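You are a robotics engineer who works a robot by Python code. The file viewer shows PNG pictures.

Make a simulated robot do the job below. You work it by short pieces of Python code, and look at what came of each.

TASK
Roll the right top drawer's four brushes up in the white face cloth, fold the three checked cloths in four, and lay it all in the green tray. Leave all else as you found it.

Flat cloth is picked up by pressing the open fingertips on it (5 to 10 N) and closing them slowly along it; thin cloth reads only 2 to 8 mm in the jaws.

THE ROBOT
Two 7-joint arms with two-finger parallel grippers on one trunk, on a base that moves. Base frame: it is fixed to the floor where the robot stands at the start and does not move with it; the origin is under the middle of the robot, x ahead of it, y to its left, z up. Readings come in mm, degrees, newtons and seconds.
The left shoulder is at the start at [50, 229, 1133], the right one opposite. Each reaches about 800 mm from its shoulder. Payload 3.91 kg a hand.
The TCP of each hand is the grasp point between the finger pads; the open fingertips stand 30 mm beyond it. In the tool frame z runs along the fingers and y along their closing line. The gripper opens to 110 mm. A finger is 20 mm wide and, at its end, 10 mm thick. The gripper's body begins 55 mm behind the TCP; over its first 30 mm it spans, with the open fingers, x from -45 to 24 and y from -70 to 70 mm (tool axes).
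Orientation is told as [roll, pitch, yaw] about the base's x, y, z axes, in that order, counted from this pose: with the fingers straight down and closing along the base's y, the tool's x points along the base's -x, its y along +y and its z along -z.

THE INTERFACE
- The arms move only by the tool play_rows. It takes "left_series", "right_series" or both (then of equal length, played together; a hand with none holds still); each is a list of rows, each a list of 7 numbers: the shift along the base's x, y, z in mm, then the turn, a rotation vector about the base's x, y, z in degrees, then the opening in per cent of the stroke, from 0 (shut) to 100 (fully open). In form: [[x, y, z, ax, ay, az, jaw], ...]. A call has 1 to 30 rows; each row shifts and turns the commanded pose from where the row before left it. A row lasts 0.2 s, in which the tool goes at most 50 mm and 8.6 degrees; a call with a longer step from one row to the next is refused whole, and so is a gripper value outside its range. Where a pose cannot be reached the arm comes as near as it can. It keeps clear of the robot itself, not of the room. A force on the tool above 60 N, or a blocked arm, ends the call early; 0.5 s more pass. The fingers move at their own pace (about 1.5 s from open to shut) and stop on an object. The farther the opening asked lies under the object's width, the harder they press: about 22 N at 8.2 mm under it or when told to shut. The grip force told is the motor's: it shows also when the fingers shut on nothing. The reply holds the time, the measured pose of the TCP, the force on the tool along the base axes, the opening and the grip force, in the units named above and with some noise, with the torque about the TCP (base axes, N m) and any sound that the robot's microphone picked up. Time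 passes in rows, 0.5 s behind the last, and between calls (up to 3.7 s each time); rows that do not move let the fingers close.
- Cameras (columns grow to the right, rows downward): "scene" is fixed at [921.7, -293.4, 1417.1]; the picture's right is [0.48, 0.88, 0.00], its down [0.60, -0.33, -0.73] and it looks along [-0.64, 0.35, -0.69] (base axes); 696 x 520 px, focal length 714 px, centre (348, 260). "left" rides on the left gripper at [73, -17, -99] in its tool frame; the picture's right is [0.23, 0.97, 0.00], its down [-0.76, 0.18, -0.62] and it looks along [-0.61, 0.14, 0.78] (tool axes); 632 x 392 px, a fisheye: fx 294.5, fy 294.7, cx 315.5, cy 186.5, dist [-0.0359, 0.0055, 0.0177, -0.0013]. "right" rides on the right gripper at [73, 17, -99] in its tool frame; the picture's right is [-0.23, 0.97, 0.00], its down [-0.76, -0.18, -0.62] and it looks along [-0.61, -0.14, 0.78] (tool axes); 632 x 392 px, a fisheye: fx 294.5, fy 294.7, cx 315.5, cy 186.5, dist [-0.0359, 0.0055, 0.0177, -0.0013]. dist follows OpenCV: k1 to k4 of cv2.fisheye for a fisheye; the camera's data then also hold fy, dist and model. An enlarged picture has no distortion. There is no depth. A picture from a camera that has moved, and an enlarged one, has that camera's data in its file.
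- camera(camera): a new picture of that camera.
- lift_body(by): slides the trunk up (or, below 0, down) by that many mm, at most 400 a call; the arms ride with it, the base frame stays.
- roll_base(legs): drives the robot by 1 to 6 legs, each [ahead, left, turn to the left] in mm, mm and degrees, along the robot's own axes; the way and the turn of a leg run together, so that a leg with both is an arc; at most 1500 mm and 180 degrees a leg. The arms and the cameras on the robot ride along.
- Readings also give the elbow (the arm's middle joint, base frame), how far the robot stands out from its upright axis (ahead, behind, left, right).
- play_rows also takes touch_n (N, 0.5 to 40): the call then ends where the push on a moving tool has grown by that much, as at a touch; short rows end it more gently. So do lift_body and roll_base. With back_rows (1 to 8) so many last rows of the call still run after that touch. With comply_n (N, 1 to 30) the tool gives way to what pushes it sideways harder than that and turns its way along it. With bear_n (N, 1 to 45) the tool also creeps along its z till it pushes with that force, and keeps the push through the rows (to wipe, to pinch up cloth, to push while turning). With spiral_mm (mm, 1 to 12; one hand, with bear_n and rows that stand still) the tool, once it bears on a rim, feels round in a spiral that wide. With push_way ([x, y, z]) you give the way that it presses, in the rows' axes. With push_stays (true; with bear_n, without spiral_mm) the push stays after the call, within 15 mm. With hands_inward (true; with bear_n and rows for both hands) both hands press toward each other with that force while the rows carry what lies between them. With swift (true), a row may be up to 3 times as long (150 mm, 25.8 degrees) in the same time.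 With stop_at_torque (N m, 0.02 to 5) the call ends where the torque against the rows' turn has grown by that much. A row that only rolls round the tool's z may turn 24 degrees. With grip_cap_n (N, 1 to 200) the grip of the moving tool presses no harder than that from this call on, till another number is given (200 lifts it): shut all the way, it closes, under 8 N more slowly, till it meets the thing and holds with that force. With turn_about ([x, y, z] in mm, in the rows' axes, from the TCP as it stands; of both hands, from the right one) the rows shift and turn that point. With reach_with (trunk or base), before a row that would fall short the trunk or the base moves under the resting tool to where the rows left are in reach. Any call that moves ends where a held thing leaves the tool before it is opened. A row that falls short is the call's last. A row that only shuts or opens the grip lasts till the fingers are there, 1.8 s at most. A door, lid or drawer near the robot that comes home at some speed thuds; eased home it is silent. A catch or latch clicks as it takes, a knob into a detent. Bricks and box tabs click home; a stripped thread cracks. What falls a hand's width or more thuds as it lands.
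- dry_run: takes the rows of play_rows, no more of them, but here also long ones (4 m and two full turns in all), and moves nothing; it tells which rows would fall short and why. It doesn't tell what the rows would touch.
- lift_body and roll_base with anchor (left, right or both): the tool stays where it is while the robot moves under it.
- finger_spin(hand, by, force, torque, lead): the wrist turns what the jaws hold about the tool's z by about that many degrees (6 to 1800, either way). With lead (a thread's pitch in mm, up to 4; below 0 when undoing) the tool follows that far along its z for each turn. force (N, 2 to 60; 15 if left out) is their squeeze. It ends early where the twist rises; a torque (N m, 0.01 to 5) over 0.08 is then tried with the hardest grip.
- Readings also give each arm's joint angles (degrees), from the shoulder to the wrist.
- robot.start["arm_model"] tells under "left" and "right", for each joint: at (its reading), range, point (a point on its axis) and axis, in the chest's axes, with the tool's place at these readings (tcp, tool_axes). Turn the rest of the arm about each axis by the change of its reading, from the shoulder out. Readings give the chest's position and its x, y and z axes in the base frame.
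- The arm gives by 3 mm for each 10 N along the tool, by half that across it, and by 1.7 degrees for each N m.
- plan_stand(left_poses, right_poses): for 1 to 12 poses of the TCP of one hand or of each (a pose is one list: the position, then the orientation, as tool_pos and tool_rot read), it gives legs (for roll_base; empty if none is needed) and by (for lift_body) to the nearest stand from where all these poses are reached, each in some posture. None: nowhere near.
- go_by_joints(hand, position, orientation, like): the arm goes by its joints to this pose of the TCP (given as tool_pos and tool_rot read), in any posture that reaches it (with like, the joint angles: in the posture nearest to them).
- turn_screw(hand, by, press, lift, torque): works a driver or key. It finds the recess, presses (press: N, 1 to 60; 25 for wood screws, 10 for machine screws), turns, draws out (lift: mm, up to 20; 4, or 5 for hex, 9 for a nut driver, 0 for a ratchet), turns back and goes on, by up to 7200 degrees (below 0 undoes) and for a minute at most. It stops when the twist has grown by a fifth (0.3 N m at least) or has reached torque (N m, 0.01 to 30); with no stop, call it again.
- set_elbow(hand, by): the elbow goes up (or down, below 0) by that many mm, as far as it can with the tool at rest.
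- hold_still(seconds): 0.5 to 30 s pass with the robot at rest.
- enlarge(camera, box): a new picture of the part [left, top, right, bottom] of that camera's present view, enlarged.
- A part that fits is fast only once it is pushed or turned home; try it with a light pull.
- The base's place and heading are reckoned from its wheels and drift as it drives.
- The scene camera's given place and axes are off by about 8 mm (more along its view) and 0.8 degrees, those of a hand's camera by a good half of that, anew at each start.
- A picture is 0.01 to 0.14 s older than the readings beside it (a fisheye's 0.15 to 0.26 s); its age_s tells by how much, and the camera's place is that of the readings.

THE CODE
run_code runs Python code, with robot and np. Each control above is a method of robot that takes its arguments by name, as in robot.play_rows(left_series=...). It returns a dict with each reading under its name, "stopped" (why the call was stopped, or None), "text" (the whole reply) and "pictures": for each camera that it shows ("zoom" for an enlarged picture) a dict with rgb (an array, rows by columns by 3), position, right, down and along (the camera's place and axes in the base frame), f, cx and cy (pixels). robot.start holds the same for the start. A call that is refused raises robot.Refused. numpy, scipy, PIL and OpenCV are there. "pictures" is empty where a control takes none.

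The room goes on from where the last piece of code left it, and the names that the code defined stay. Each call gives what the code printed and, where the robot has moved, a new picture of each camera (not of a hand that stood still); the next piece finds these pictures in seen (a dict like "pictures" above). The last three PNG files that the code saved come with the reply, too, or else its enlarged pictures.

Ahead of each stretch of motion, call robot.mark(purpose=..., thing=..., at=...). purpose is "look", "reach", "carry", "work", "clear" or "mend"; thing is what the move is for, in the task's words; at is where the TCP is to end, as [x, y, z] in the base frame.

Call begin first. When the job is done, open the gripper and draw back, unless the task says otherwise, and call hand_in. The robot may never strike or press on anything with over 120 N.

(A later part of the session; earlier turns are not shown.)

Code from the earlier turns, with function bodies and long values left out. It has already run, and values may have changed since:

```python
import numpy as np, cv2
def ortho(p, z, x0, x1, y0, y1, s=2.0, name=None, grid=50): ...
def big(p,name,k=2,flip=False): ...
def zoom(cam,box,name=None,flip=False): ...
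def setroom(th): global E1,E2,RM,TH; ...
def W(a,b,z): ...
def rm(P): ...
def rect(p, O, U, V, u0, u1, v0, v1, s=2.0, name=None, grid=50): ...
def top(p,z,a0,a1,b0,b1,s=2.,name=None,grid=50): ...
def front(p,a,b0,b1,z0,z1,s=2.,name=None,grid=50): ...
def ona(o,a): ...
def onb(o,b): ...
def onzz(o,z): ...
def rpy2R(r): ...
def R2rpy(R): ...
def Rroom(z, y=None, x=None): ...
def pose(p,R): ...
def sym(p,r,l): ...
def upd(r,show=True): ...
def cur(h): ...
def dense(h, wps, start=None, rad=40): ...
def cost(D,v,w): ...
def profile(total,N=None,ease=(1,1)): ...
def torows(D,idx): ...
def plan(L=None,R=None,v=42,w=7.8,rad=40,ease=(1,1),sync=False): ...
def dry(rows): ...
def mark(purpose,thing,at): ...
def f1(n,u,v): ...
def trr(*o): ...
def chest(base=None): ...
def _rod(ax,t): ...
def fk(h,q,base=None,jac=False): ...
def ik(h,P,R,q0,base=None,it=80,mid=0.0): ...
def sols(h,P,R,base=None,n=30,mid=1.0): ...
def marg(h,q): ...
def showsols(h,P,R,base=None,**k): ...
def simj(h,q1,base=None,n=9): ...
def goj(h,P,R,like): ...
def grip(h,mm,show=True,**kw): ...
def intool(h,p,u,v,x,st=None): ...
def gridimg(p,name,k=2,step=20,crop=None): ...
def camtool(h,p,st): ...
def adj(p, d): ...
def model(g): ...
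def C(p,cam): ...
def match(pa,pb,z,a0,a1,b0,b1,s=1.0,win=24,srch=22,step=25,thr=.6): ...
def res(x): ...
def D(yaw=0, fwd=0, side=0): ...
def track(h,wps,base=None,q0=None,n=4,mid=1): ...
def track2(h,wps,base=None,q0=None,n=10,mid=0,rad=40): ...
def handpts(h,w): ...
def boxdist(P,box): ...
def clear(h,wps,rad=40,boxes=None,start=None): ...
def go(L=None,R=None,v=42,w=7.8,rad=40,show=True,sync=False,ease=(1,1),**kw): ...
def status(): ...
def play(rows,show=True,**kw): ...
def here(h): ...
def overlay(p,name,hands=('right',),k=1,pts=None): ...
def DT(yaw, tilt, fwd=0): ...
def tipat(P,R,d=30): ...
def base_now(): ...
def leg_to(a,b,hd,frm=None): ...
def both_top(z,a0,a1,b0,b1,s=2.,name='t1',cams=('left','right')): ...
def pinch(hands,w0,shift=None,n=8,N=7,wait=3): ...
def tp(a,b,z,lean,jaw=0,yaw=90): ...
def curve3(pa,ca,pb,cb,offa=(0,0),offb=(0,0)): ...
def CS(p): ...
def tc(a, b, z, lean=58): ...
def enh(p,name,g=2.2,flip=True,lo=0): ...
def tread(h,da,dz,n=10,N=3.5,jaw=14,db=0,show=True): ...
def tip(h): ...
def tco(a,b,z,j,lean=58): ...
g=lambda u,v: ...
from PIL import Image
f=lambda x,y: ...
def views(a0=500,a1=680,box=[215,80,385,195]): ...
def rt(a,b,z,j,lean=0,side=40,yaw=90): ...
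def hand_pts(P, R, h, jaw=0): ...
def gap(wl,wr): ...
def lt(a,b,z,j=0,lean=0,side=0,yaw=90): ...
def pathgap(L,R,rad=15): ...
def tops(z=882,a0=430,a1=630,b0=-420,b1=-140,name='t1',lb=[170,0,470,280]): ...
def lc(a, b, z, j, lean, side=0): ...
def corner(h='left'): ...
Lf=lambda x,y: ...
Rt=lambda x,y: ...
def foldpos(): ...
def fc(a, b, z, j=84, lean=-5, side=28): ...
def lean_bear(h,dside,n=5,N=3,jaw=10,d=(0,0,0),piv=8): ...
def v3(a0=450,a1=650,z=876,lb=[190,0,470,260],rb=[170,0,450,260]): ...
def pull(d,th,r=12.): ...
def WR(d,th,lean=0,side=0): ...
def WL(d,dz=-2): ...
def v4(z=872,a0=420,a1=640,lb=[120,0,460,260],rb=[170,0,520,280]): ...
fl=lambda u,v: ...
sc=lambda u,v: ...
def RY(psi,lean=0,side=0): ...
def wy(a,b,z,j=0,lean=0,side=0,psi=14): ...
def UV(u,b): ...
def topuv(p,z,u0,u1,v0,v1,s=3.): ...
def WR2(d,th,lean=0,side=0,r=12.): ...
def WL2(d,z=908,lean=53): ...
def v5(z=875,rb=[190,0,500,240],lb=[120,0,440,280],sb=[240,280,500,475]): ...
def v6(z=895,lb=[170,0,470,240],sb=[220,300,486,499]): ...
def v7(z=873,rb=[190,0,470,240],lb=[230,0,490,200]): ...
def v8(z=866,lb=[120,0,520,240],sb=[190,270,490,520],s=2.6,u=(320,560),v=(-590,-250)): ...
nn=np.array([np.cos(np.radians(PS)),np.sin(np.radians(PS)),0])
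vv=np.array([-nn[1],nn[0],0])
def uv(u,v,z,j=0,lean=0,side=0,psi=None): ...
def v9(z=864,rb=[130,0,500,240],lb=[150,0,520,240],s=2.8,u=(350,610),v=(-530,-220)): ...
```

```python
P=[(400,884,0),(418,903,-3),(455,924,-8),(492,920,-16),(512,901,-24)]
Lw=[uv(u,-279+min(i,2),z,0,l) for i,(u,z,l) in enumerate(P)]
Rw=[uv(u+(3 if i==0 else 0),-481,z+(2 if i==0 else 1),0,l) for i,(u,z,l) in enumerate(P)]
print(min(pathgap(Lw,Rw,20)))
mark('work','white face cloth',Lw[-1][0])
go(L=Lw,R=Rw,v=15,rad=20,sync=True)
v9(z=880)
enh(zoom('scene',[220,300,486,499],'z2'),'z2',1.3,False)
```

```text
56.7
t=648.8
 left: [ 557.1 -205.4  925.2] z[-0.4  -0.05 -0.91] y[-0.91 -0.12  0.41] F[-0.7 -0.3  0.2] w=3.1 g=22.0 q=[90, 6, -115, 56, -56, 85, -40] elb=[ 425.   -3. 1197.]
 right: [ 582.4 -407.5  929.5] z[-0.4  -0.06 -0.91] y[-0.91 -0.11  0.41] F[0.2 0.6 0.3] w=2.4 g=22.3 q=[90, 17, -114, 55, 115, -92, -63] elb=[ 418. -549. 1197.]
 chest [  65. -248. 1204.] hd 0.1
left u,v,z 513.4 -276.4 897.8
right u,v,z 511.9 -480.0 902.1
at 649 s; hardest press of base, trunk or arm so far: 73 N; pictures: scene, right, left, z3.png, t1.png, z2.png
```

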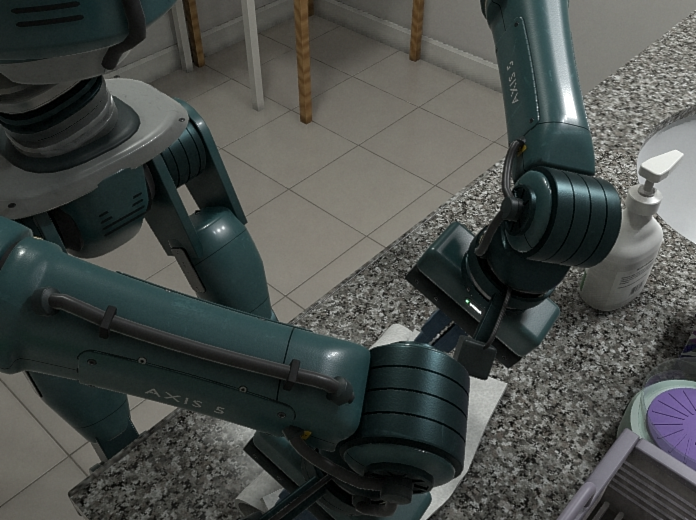

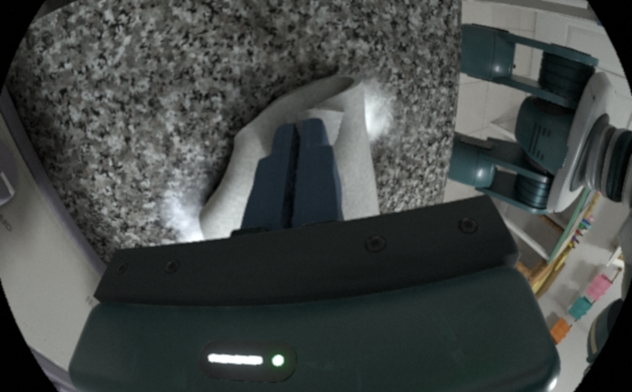

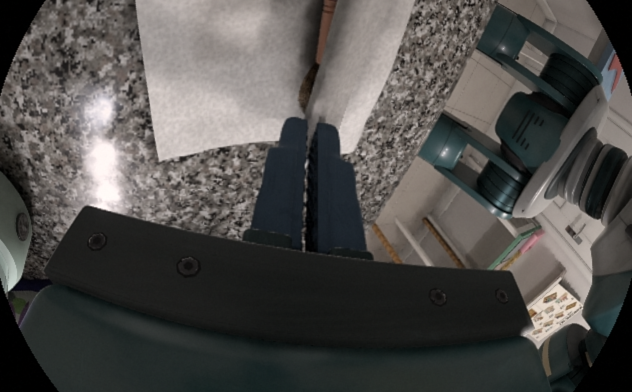

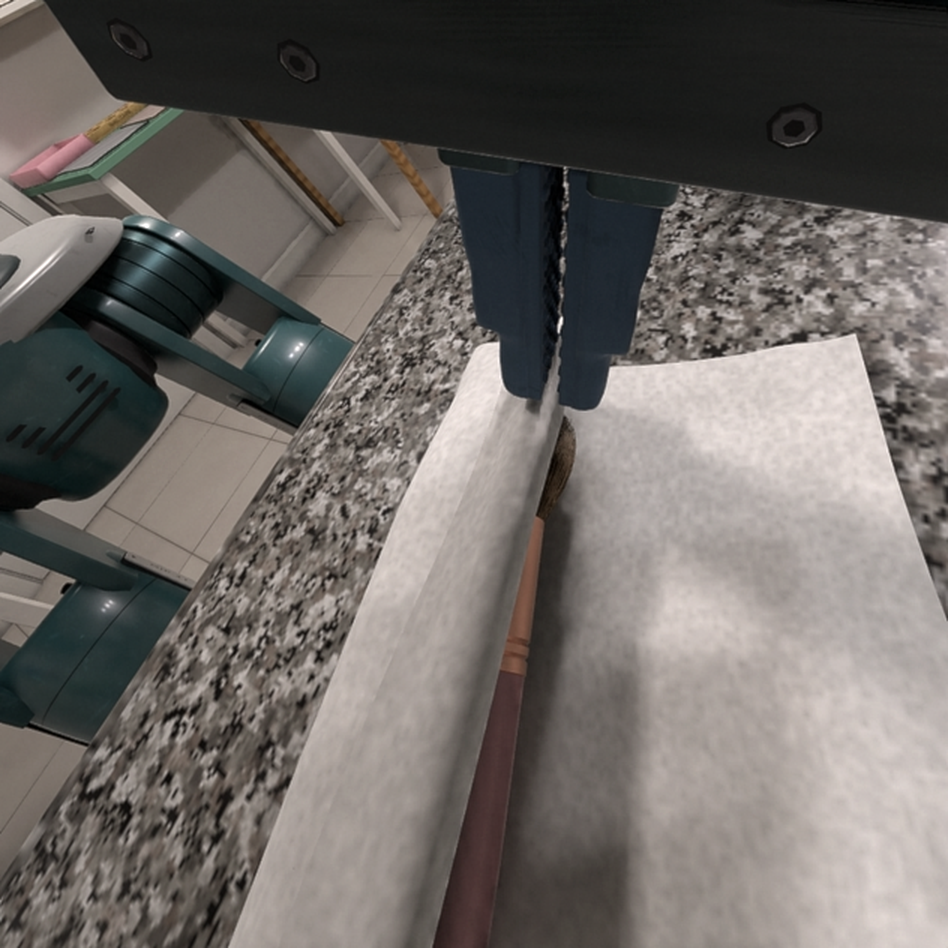

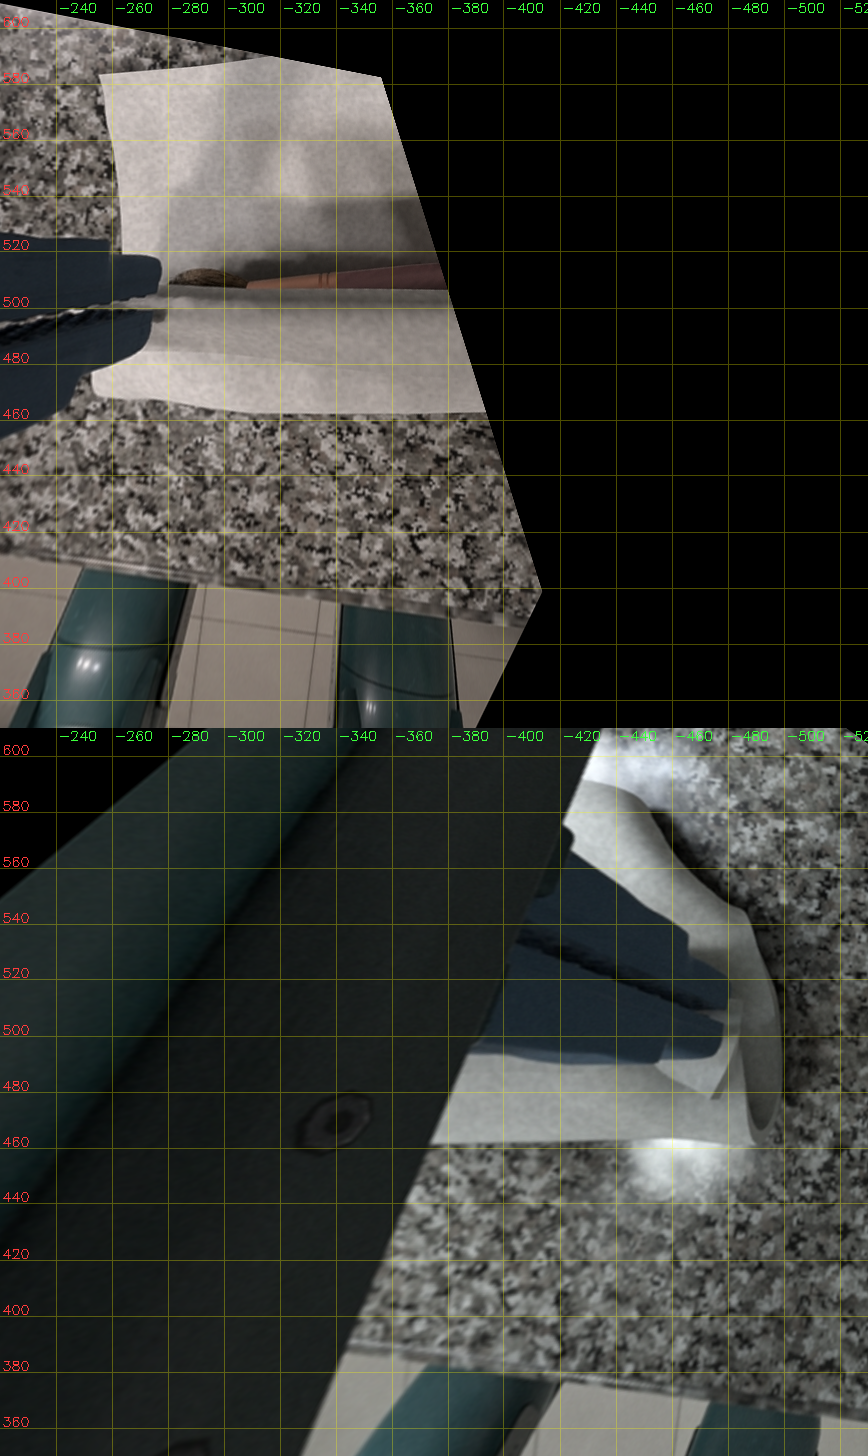

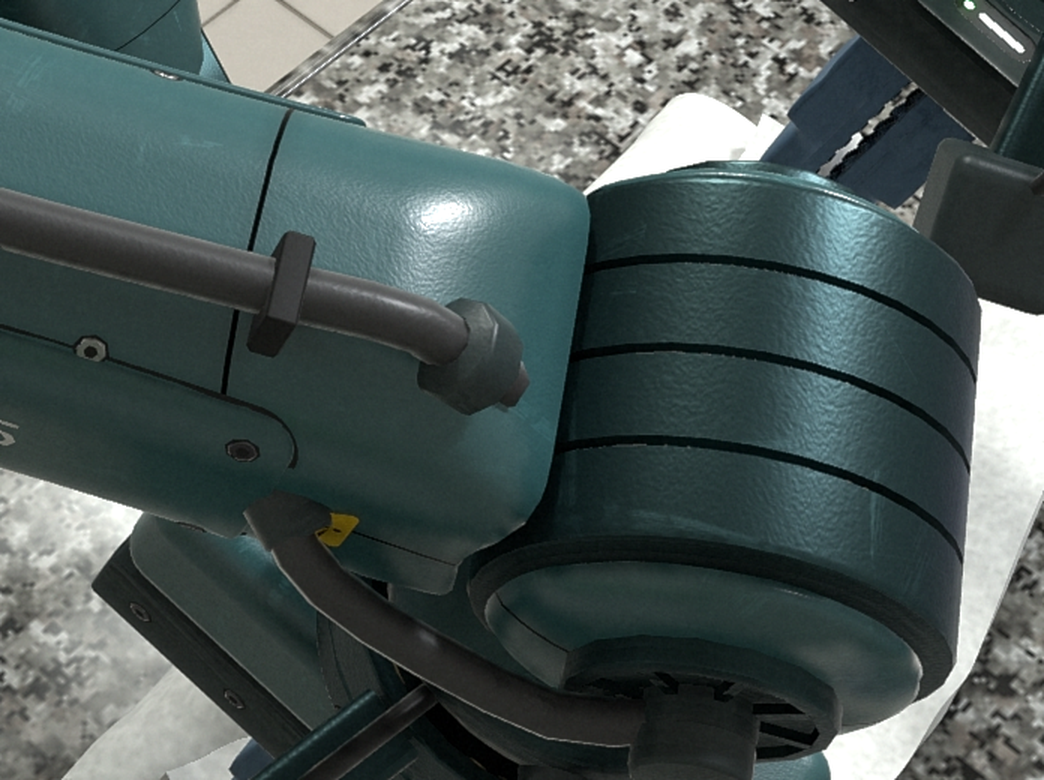

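```python
mark('work','white face cloth',uv(561,-272,905,18)[0])
go(L=[uv(519,-276,895,0,0-24)],R=[uv(516,-480,897,0,-24)],v=8,show=False)
play({'left_series':[[0,0,0,0,0,0,16/1.1]],'right_series':[[0,0,0,0,0,0,16/1.1]]},show=False)
Lw=[uv(542,-276,898,18,-16),uv(561,-272,905,18,0)]
Rw=[uv(540,-478,900,18,-16),uv(563,-462,908,18,0)]
print(min(pathgap(Lw,Rw,15)))
go(L=Lw,R=Rw,v=16,rad=15,sync=True)
v9(z=870,u=(430,620),s=3)
```

```text
47.0
t=652.5
 left: [ 591.6 -196.7  934.4] z[-0.01  0.   -1.  ] y[-0.99 -0.13  0.01] F[-1.   0.5 -0.1] w=19.0 g=0.1 q=[100, 10, -122, 72, -70, 66, -28] elb=[ 421.   19. 1244.]
 right: [ 619.1 -384.5  938.1] z[-0.  0. -1.] y[-0.99 -0.13  0.  ] F[ 0.1 -0.1  0. ] w=16.3 g=0.1 q=[96, 22, -116, 72, 104, -70, -52] elb=[ 409. -576. 1227.]
 chest [  65. -248. 1203.] hd 0.1
left u,v,z 560.7 -272.2 904.4
right u,v,z 563.5 -461.9 908.1
at 653 s; hardest press of base, trunk or arm so far: 73 N; pictures: scene, right, left, z1.png, z3.png, t1.png
```

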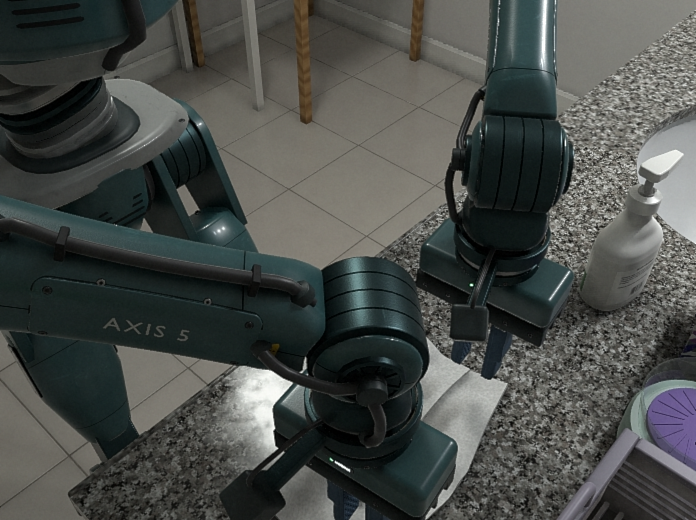

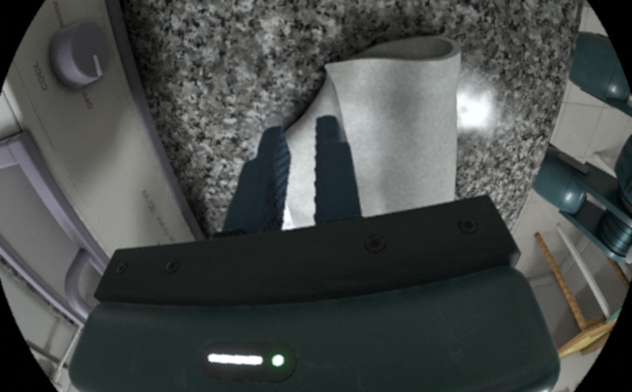

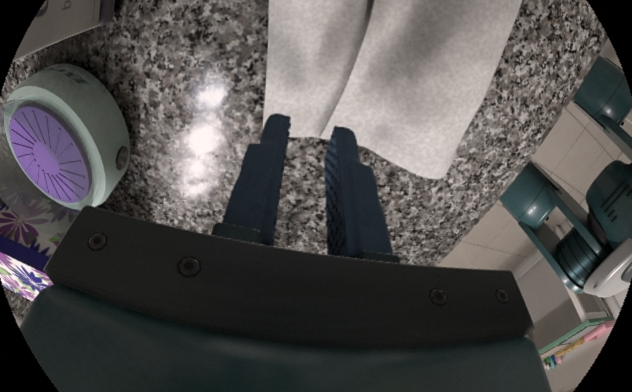

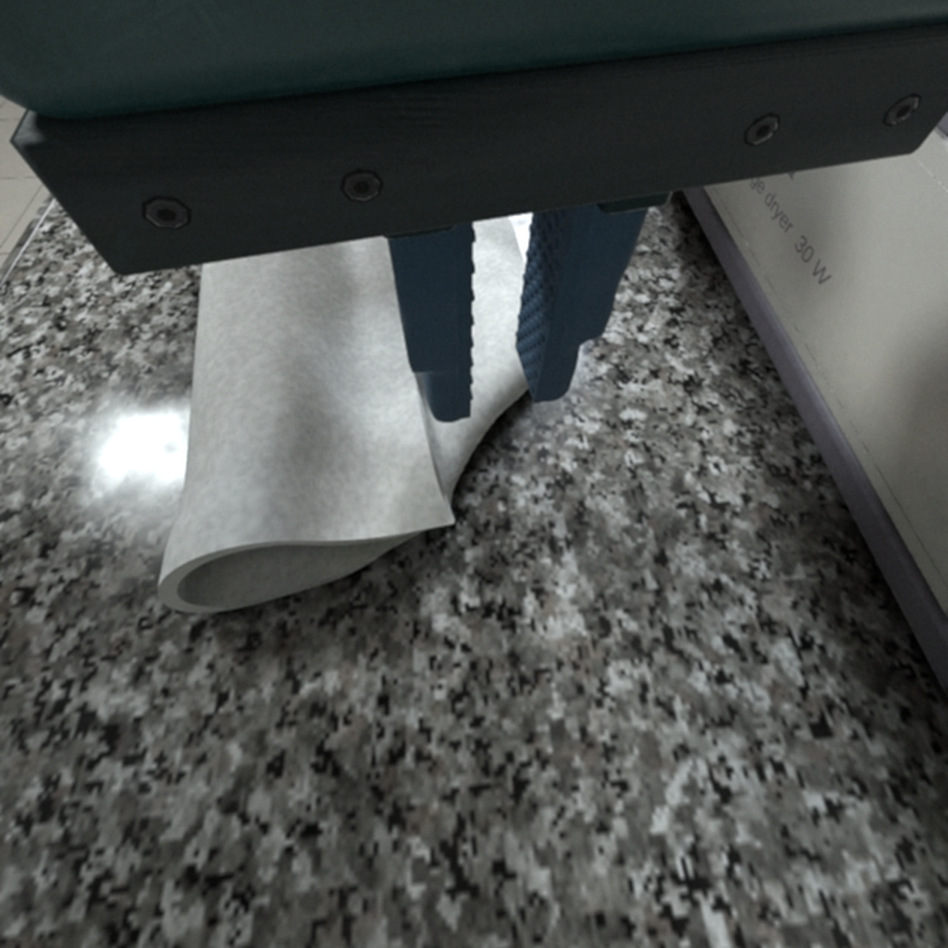

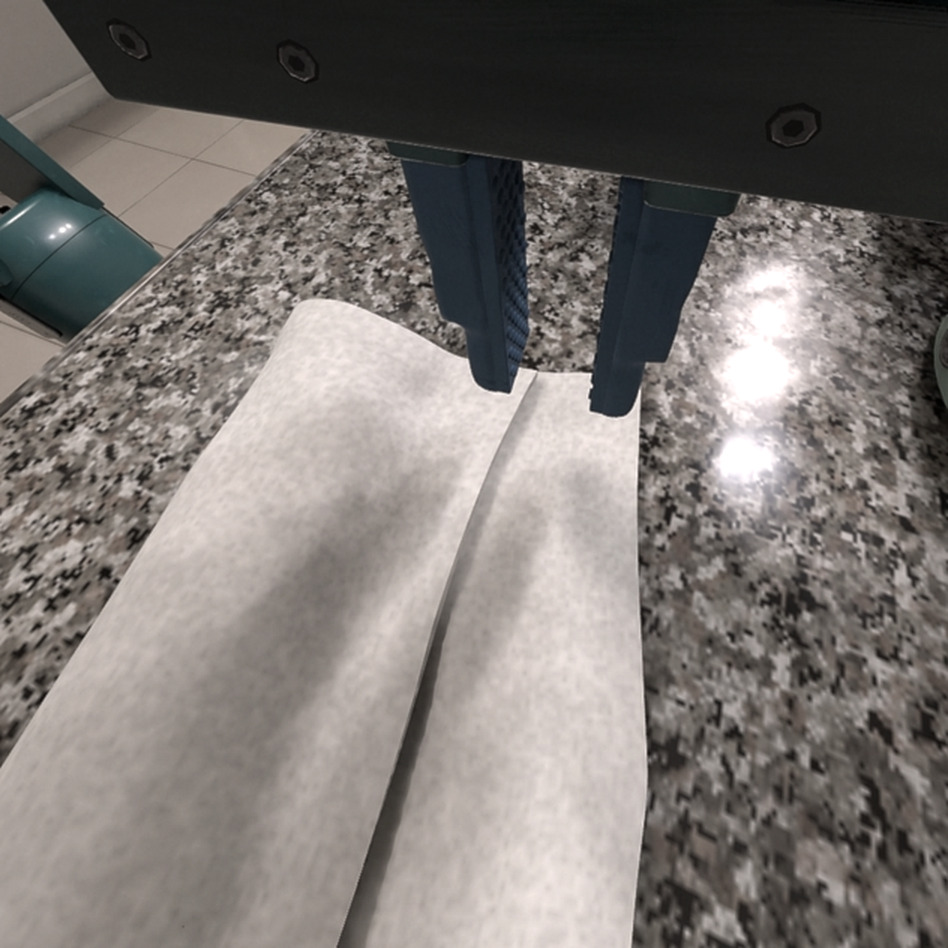

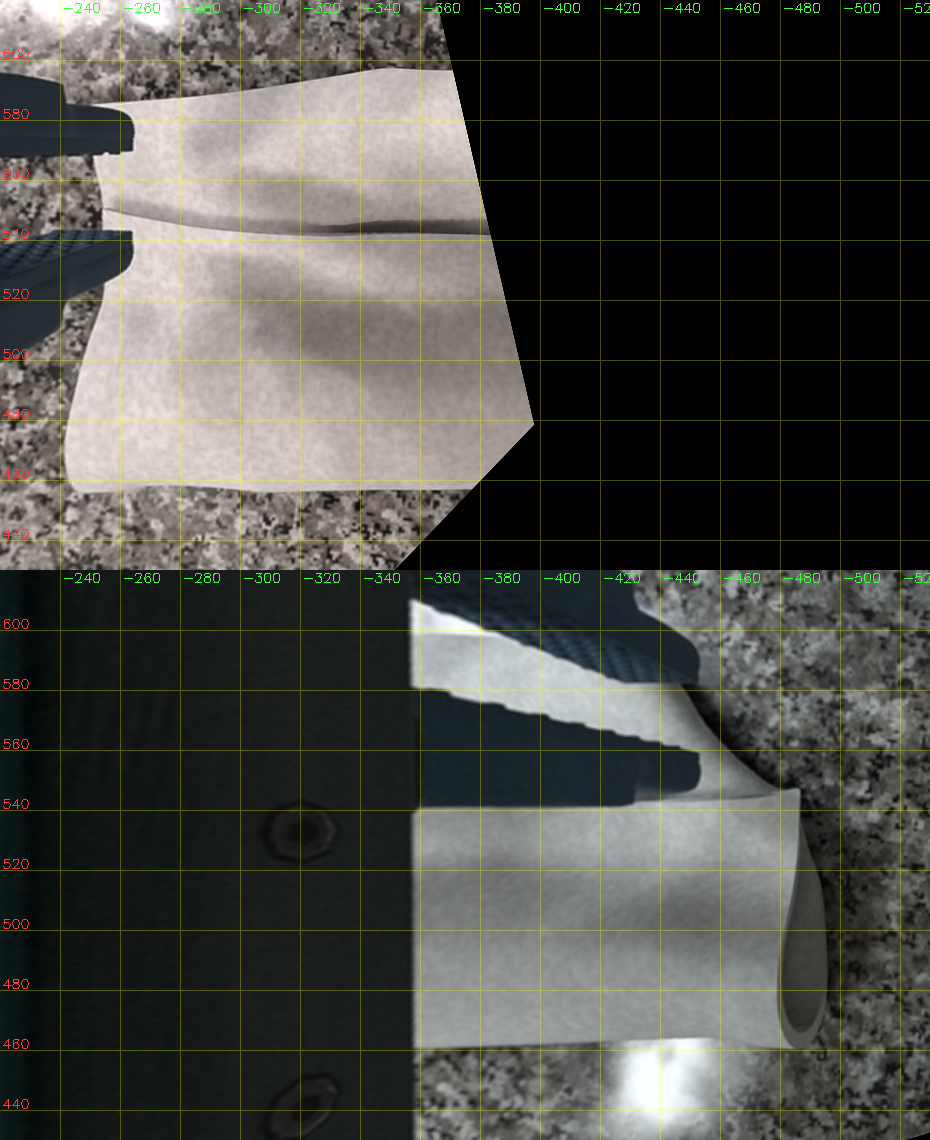

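```python
mark('work','white face cloth',uv(488,-288,894,0)[0])
Lw=[uv(530,-284,908,0),uv(510,-288,903,0),uv(510,-288,896,0)]
Rw=[uv(520,-458,918,0),uv(492,-456,912,0),uv(492,-456,905,0)]
print(min(pathgap(Lw,Rw,10)))
go(L=Lw,R=Rw,v=20,rad=8,sync=True,show=False)
d=RM@(-nn*22)
rows=[[0,0,0,0,0,0,0]]*4+[[*map(float,d/6),0,0,0,0]]*6
play({'left_series':rows,'right_series':rows},bear_n=2)
v9(z=870,u=(430,620),s=3)
```

```text
25.0
t=656.8
 left: [ 521.3 -220.8  918.9] z[ 0.   -0.01 -1.  ] y[-0.99 -0.13 -0.  ] F[-0.9  0.3 -0.1] w=0.0 g=17.3 q=[102, 10, -124, 89, -76, 59, -12] elb=[ 418.   21. 1257.]
 right: [ 524.9 -390.1  927.9] z[-0.  0. -1.] y[-0.99 -0.13  0.  ] F[ 0.3 -0.2  0.3] w=0.0 g=17.6 q=[100, 32, -119, 99, 95, -65, -34] elb=[ 385. -626. 1242.]
 chest [  65. -248. 1205.] hd 0.1
left u,v,z 488.0 -287.2 888.9
right u,v,z 469.5 -455.3 897.9
at 658 s; hardest press of base, trunk or arm so far: 73 N; pictures: scene, right, left, z1.png, z3.png, t1.png
```

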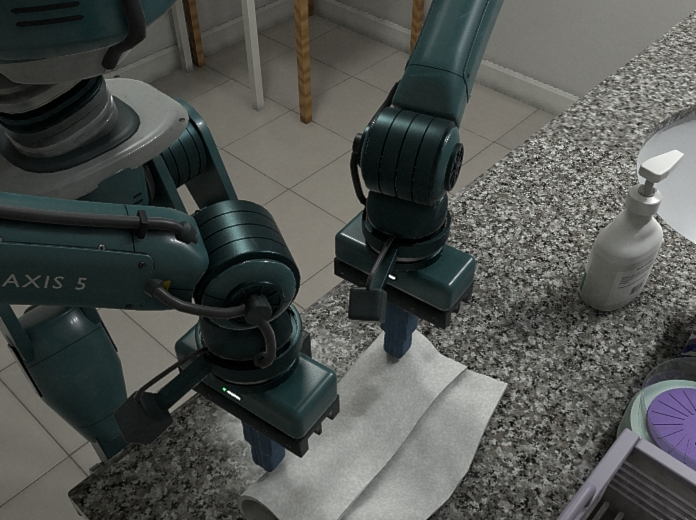

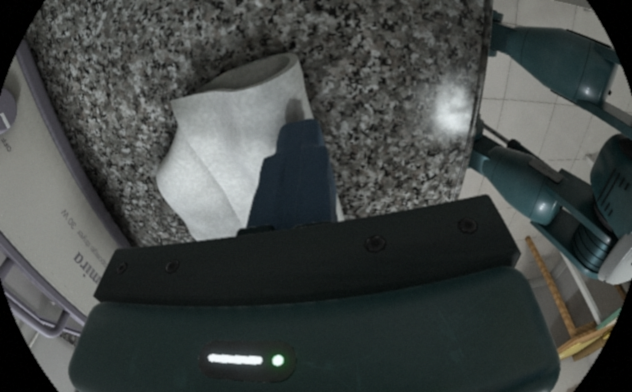

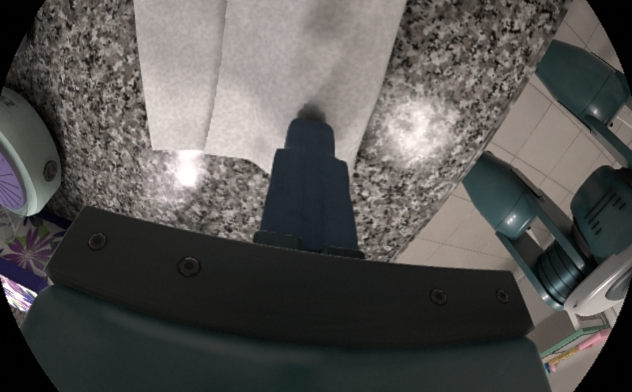

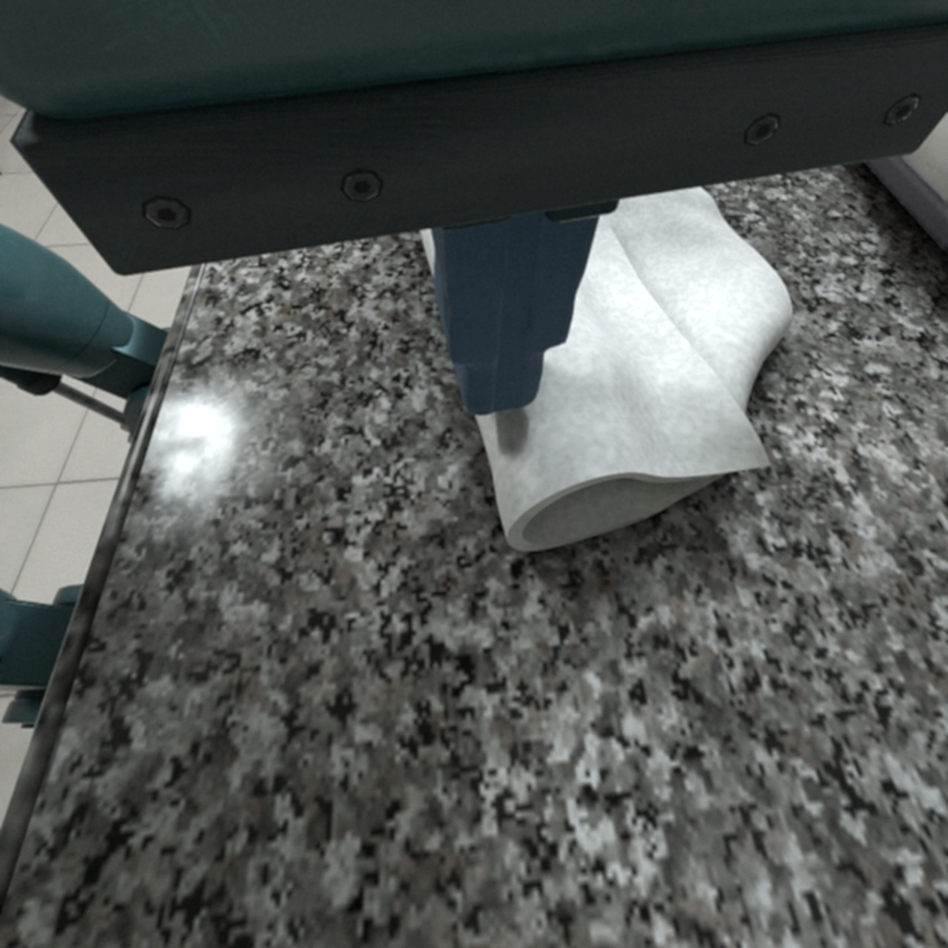

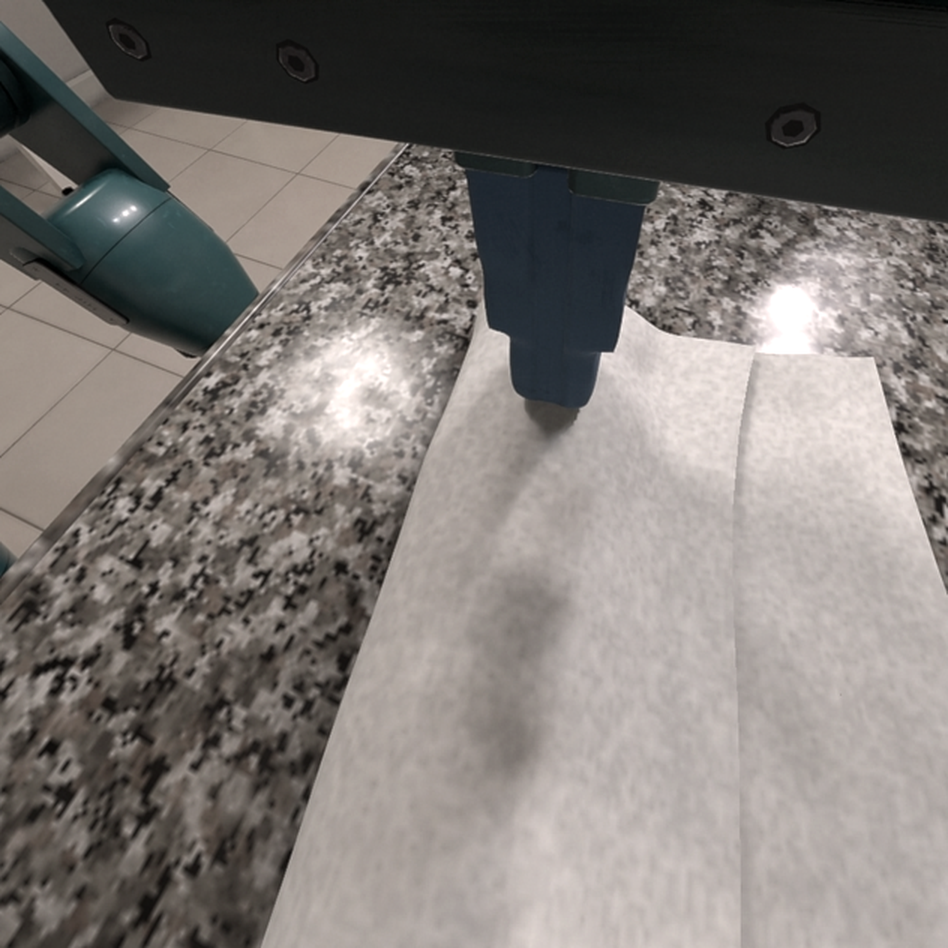

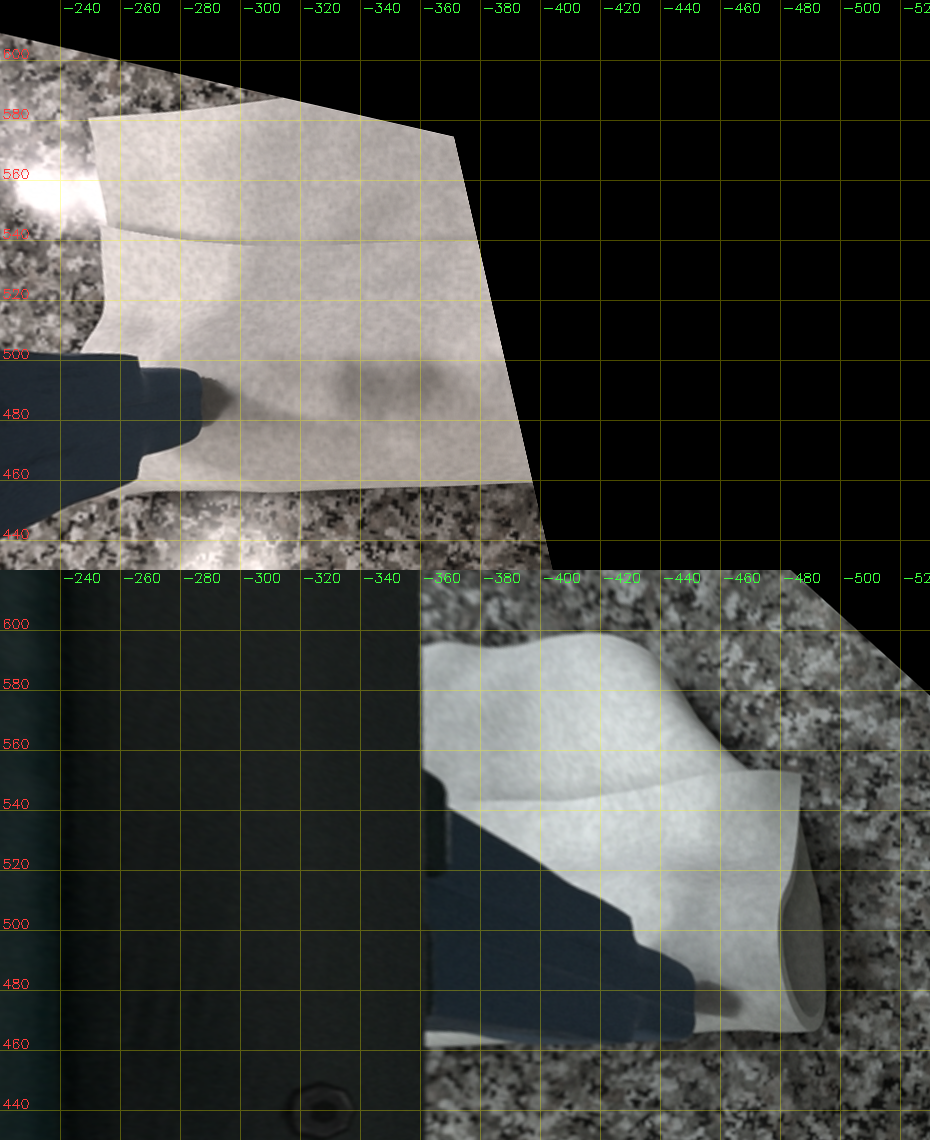

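```python
mark('mend','white face cloth',uv(488,-288,888,0)[0])
Lw=[uv(497,-288,895,0),uv(510,-288,893,0),uv(510,-288,889,0)]
Rw=[uv(480,-454,904,0),uv(493,-454,902,0),uv(493,-454,897,0)]
go(L=Lw,R=Rw,v=14,rad=5,sync=True,show=True)
rows=[[0,0,0,0,0,0,0]]*5
play({'left_series':rows,'right_series':rows},bear_n=3)
for h in('left','right'): t=tip(h); print(h,'u,v,z',round(t@nn,1),round(t@vv,1),t[2].round(1))
```

```text
t=659.2
 left: [ 542.6 -219.5  918.4] z[-0.  0. -1.] y[-0.99 -0.13  0.  ] F[-1.   0.2  0. ] w=0.0 g=17.4 q=[100, 9, -123, 83, -74, 61, -16] elb=[ 420.   15. 1249.]
 right: [ 547.9 -385.8  926.6] z[-0.  0. -1.] y[-0.99 -0.13  0.  ] F[ 0.1 -0.1  1.7] w=0.0 g=17.2 q=[98, 30, -118, 92, 97, -66, -38] elb=[ 392. -614. 1236.]
 chest [  65. -248. 1205.] hd 0.1
t=660.5
 left: [ 542.7 -219.5  912.6] z[-0.  0. -1.] y[-0.99 -0.13  0.  ] F[-1.   0.4  1. ] w=0.0 g=17.2 q=[100, 9, -123, 83, -74, 61, -16] elb=[ 421.   13. 1246.]
 right: [ 548.1 -386.4  926. ] z[-0.  0. -1.] y[-0.99 -0.13  0.  ] F[ 0.2 -0.2  2.6] w=0.0 g=17.7 q=[98, 30, -118, 92, 97, -66, -38] elb=[ 392. -614. 1236.]
 chest [  65. -248. 1205.] hd 0.1
left u,v,z 509.3 -288.2 882.6
right u,v,z 493.0 -454.5 896.0
at 661 s; hardest press of base, trunk or arm so far: 73 N; pictures: scene, right, left
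```

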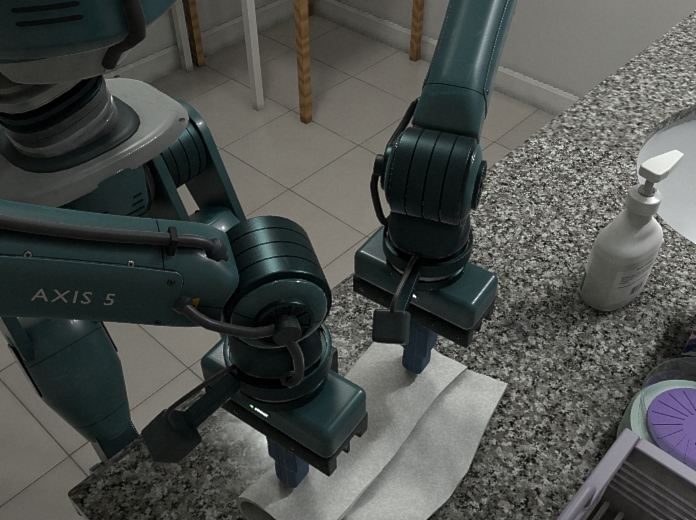

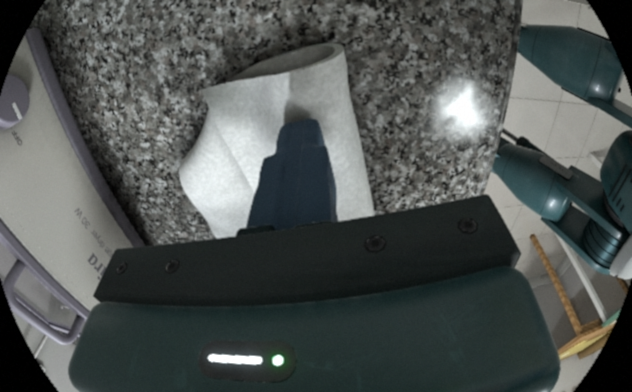

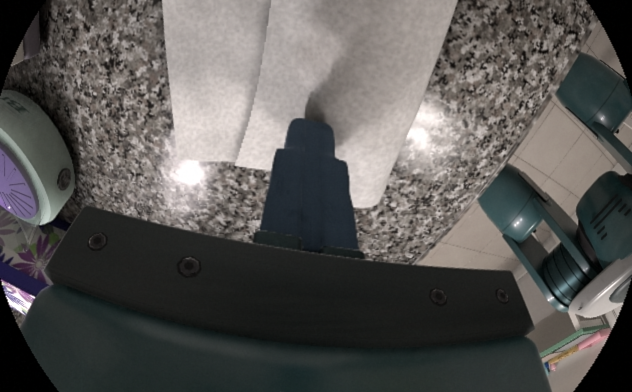

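```python
mark('work','white face cloth',uv(488,-288,884,0)[0])
d=RM@(-nn*22)
rows=[[0,0,0,0,0,0,0]]*1+[[*map(float,d/6),0,0,0,0]]*6
play({'left_series':rows,'right_series':rows},bear_n=2.5)
v9(z=870,u=(430,620),s=3)
```

```text
t=662.4
 left: [ 521.6 -221.9  913. ] z[-0.  0. -1.] y[-0.99 -0.13  0.  ] F[-0.2  0.2  2.7] w=0.0 g=17.8 q=[101, 10, -124, 88, -76, 59, -11] elb=[ 419.   17. 1252.]
 right: [ 526.6 -389.   926.1] z[ 0.  0. -1.] y[-0.99 -0.13 -0.  ] F[ 0.3 -0.1  0.8] w=0.0 g=17.6 q=[99, 32, -119, 98, 95, -66, -34] elb=[ 386. -625. 1238.]
 chest [  65. -248. 1204.] hd 0.1
left u,v,z 488.2 -288.0 883.0
right u,v,z 471.4 -454.4 896.1
at 662 s; hardest press of base, trunk or arm so far: 73 N; pictures: scene, right, left, z1.png, z3.png, t1.png
```

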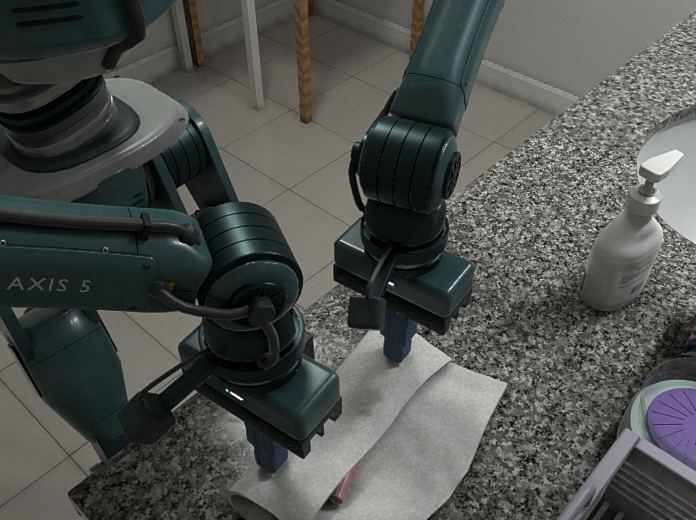

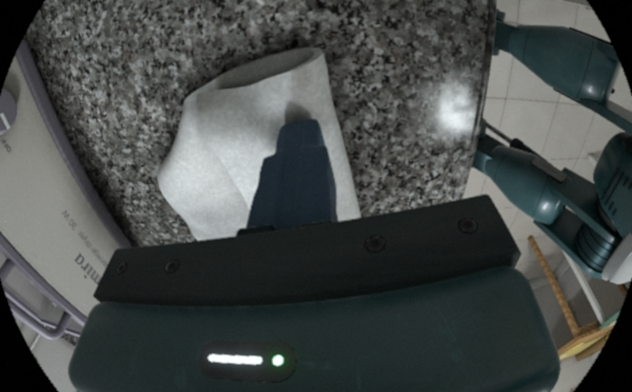

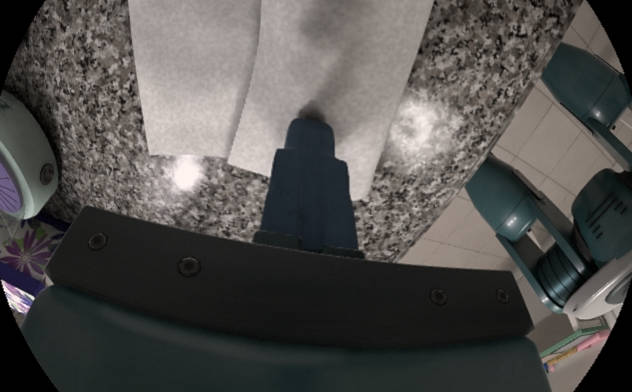

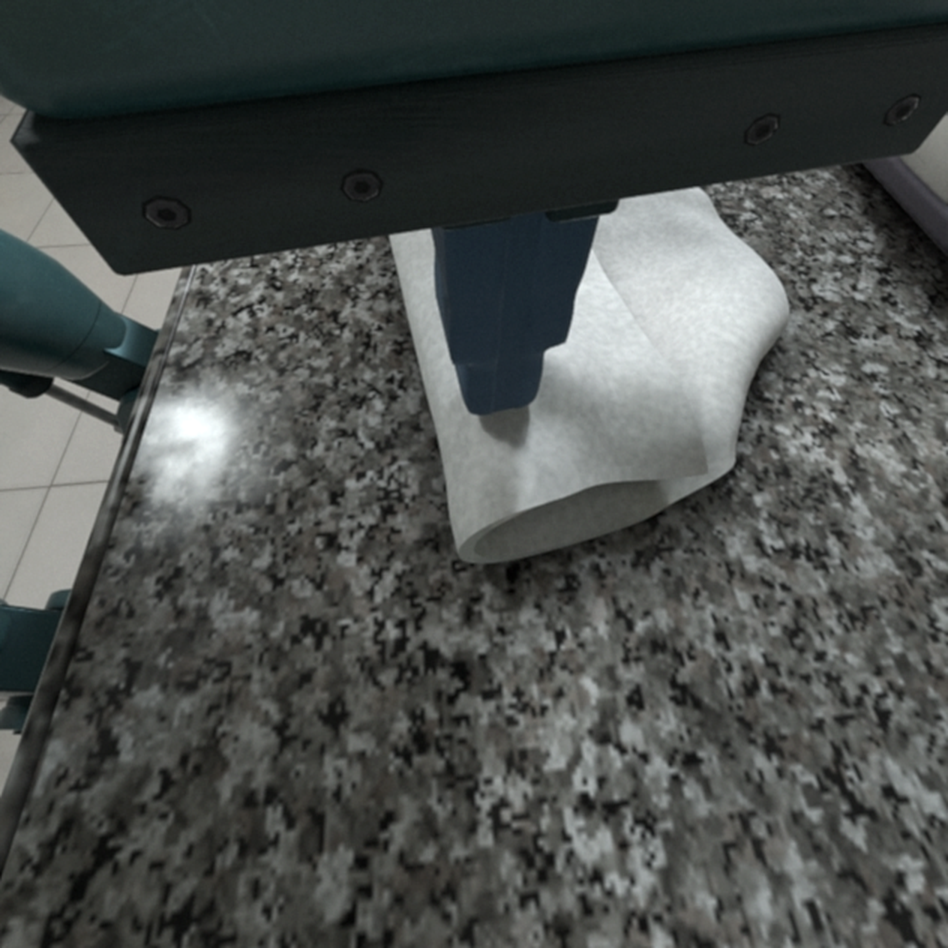

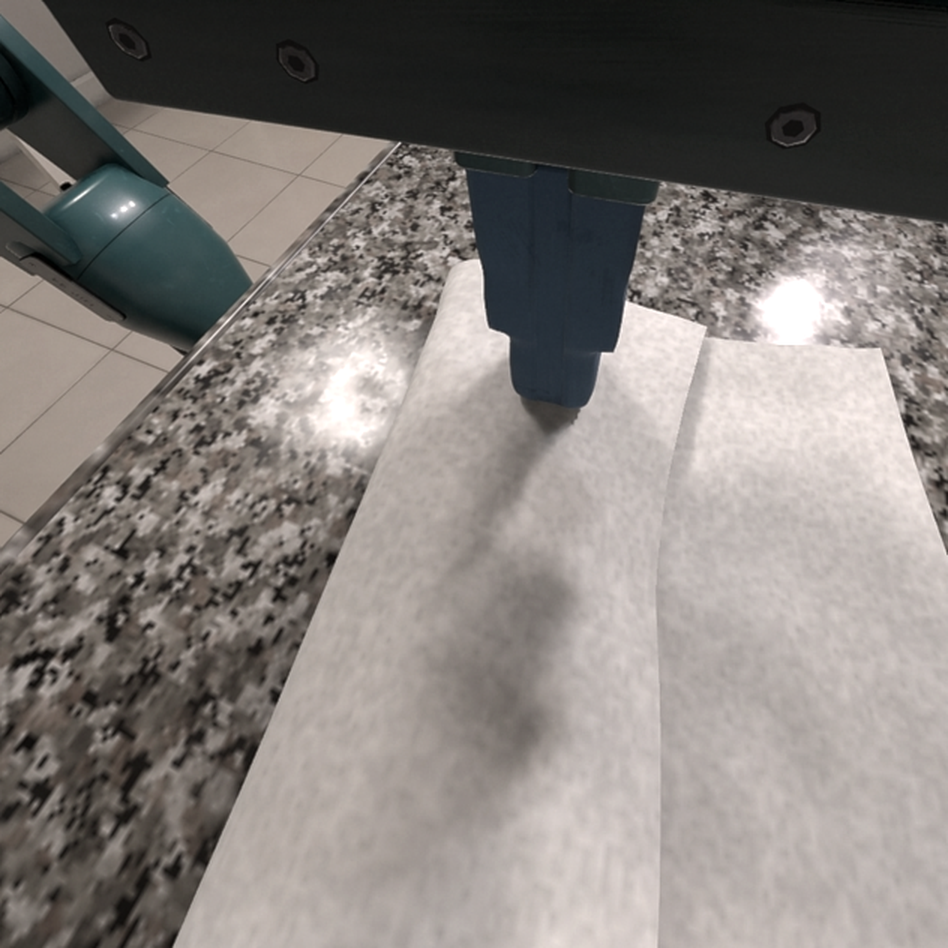

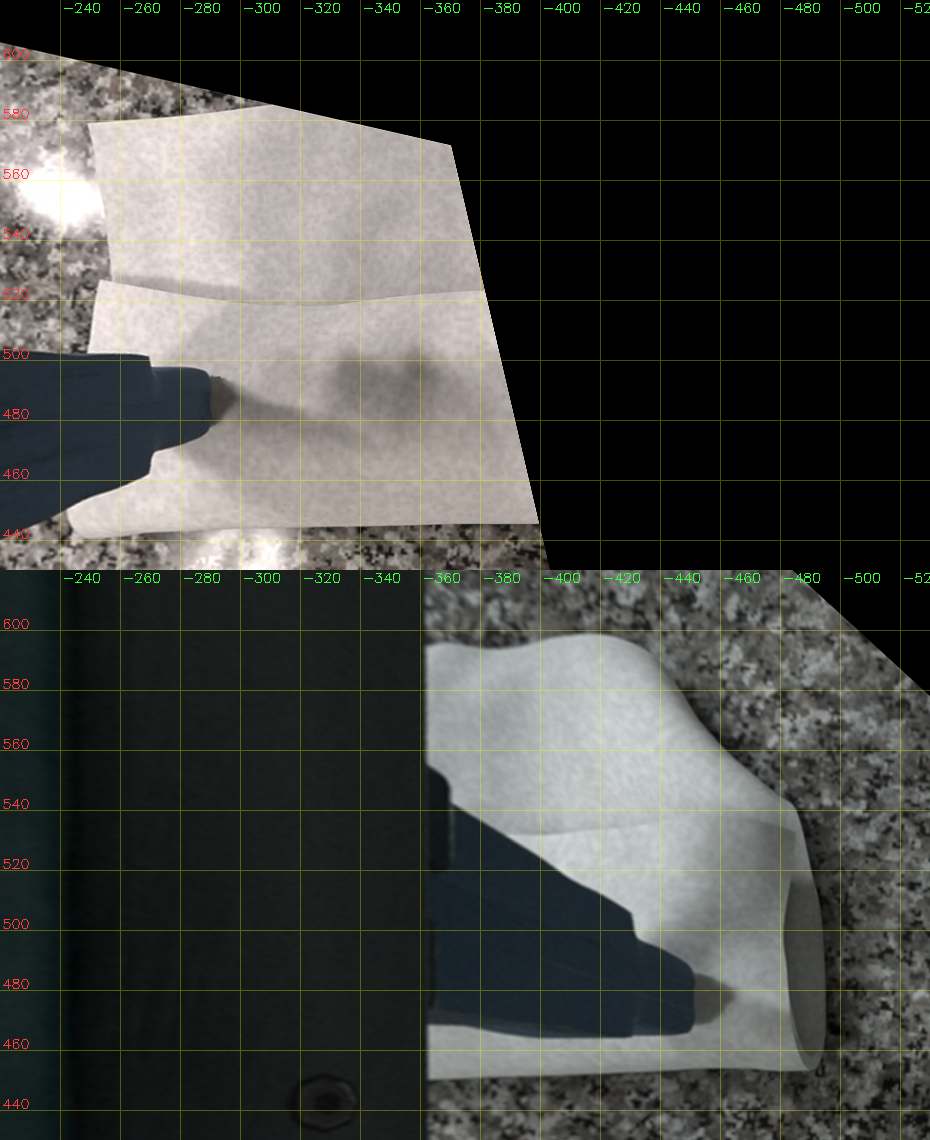

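```python
ps=CS(zoom('scene',[220,320,520,520]))
Image.fromarray(np.vstack([topuv(ps,872,430,620,-520,-230,3),topuv(ps,882,430,620,-520,-230,3)])).save('t1.png')
enh(zoom('scene',[290,430,410,520],'z2'),'z2',1.3,False)
enh(zoom('right',[170,30,330,190],'z1'),'z1',1.15,True)
```

```text
at 662 s; hardest press of base, trunk or arm so far: 73 N; pictures: t1.png, z2.png, z1.png
```

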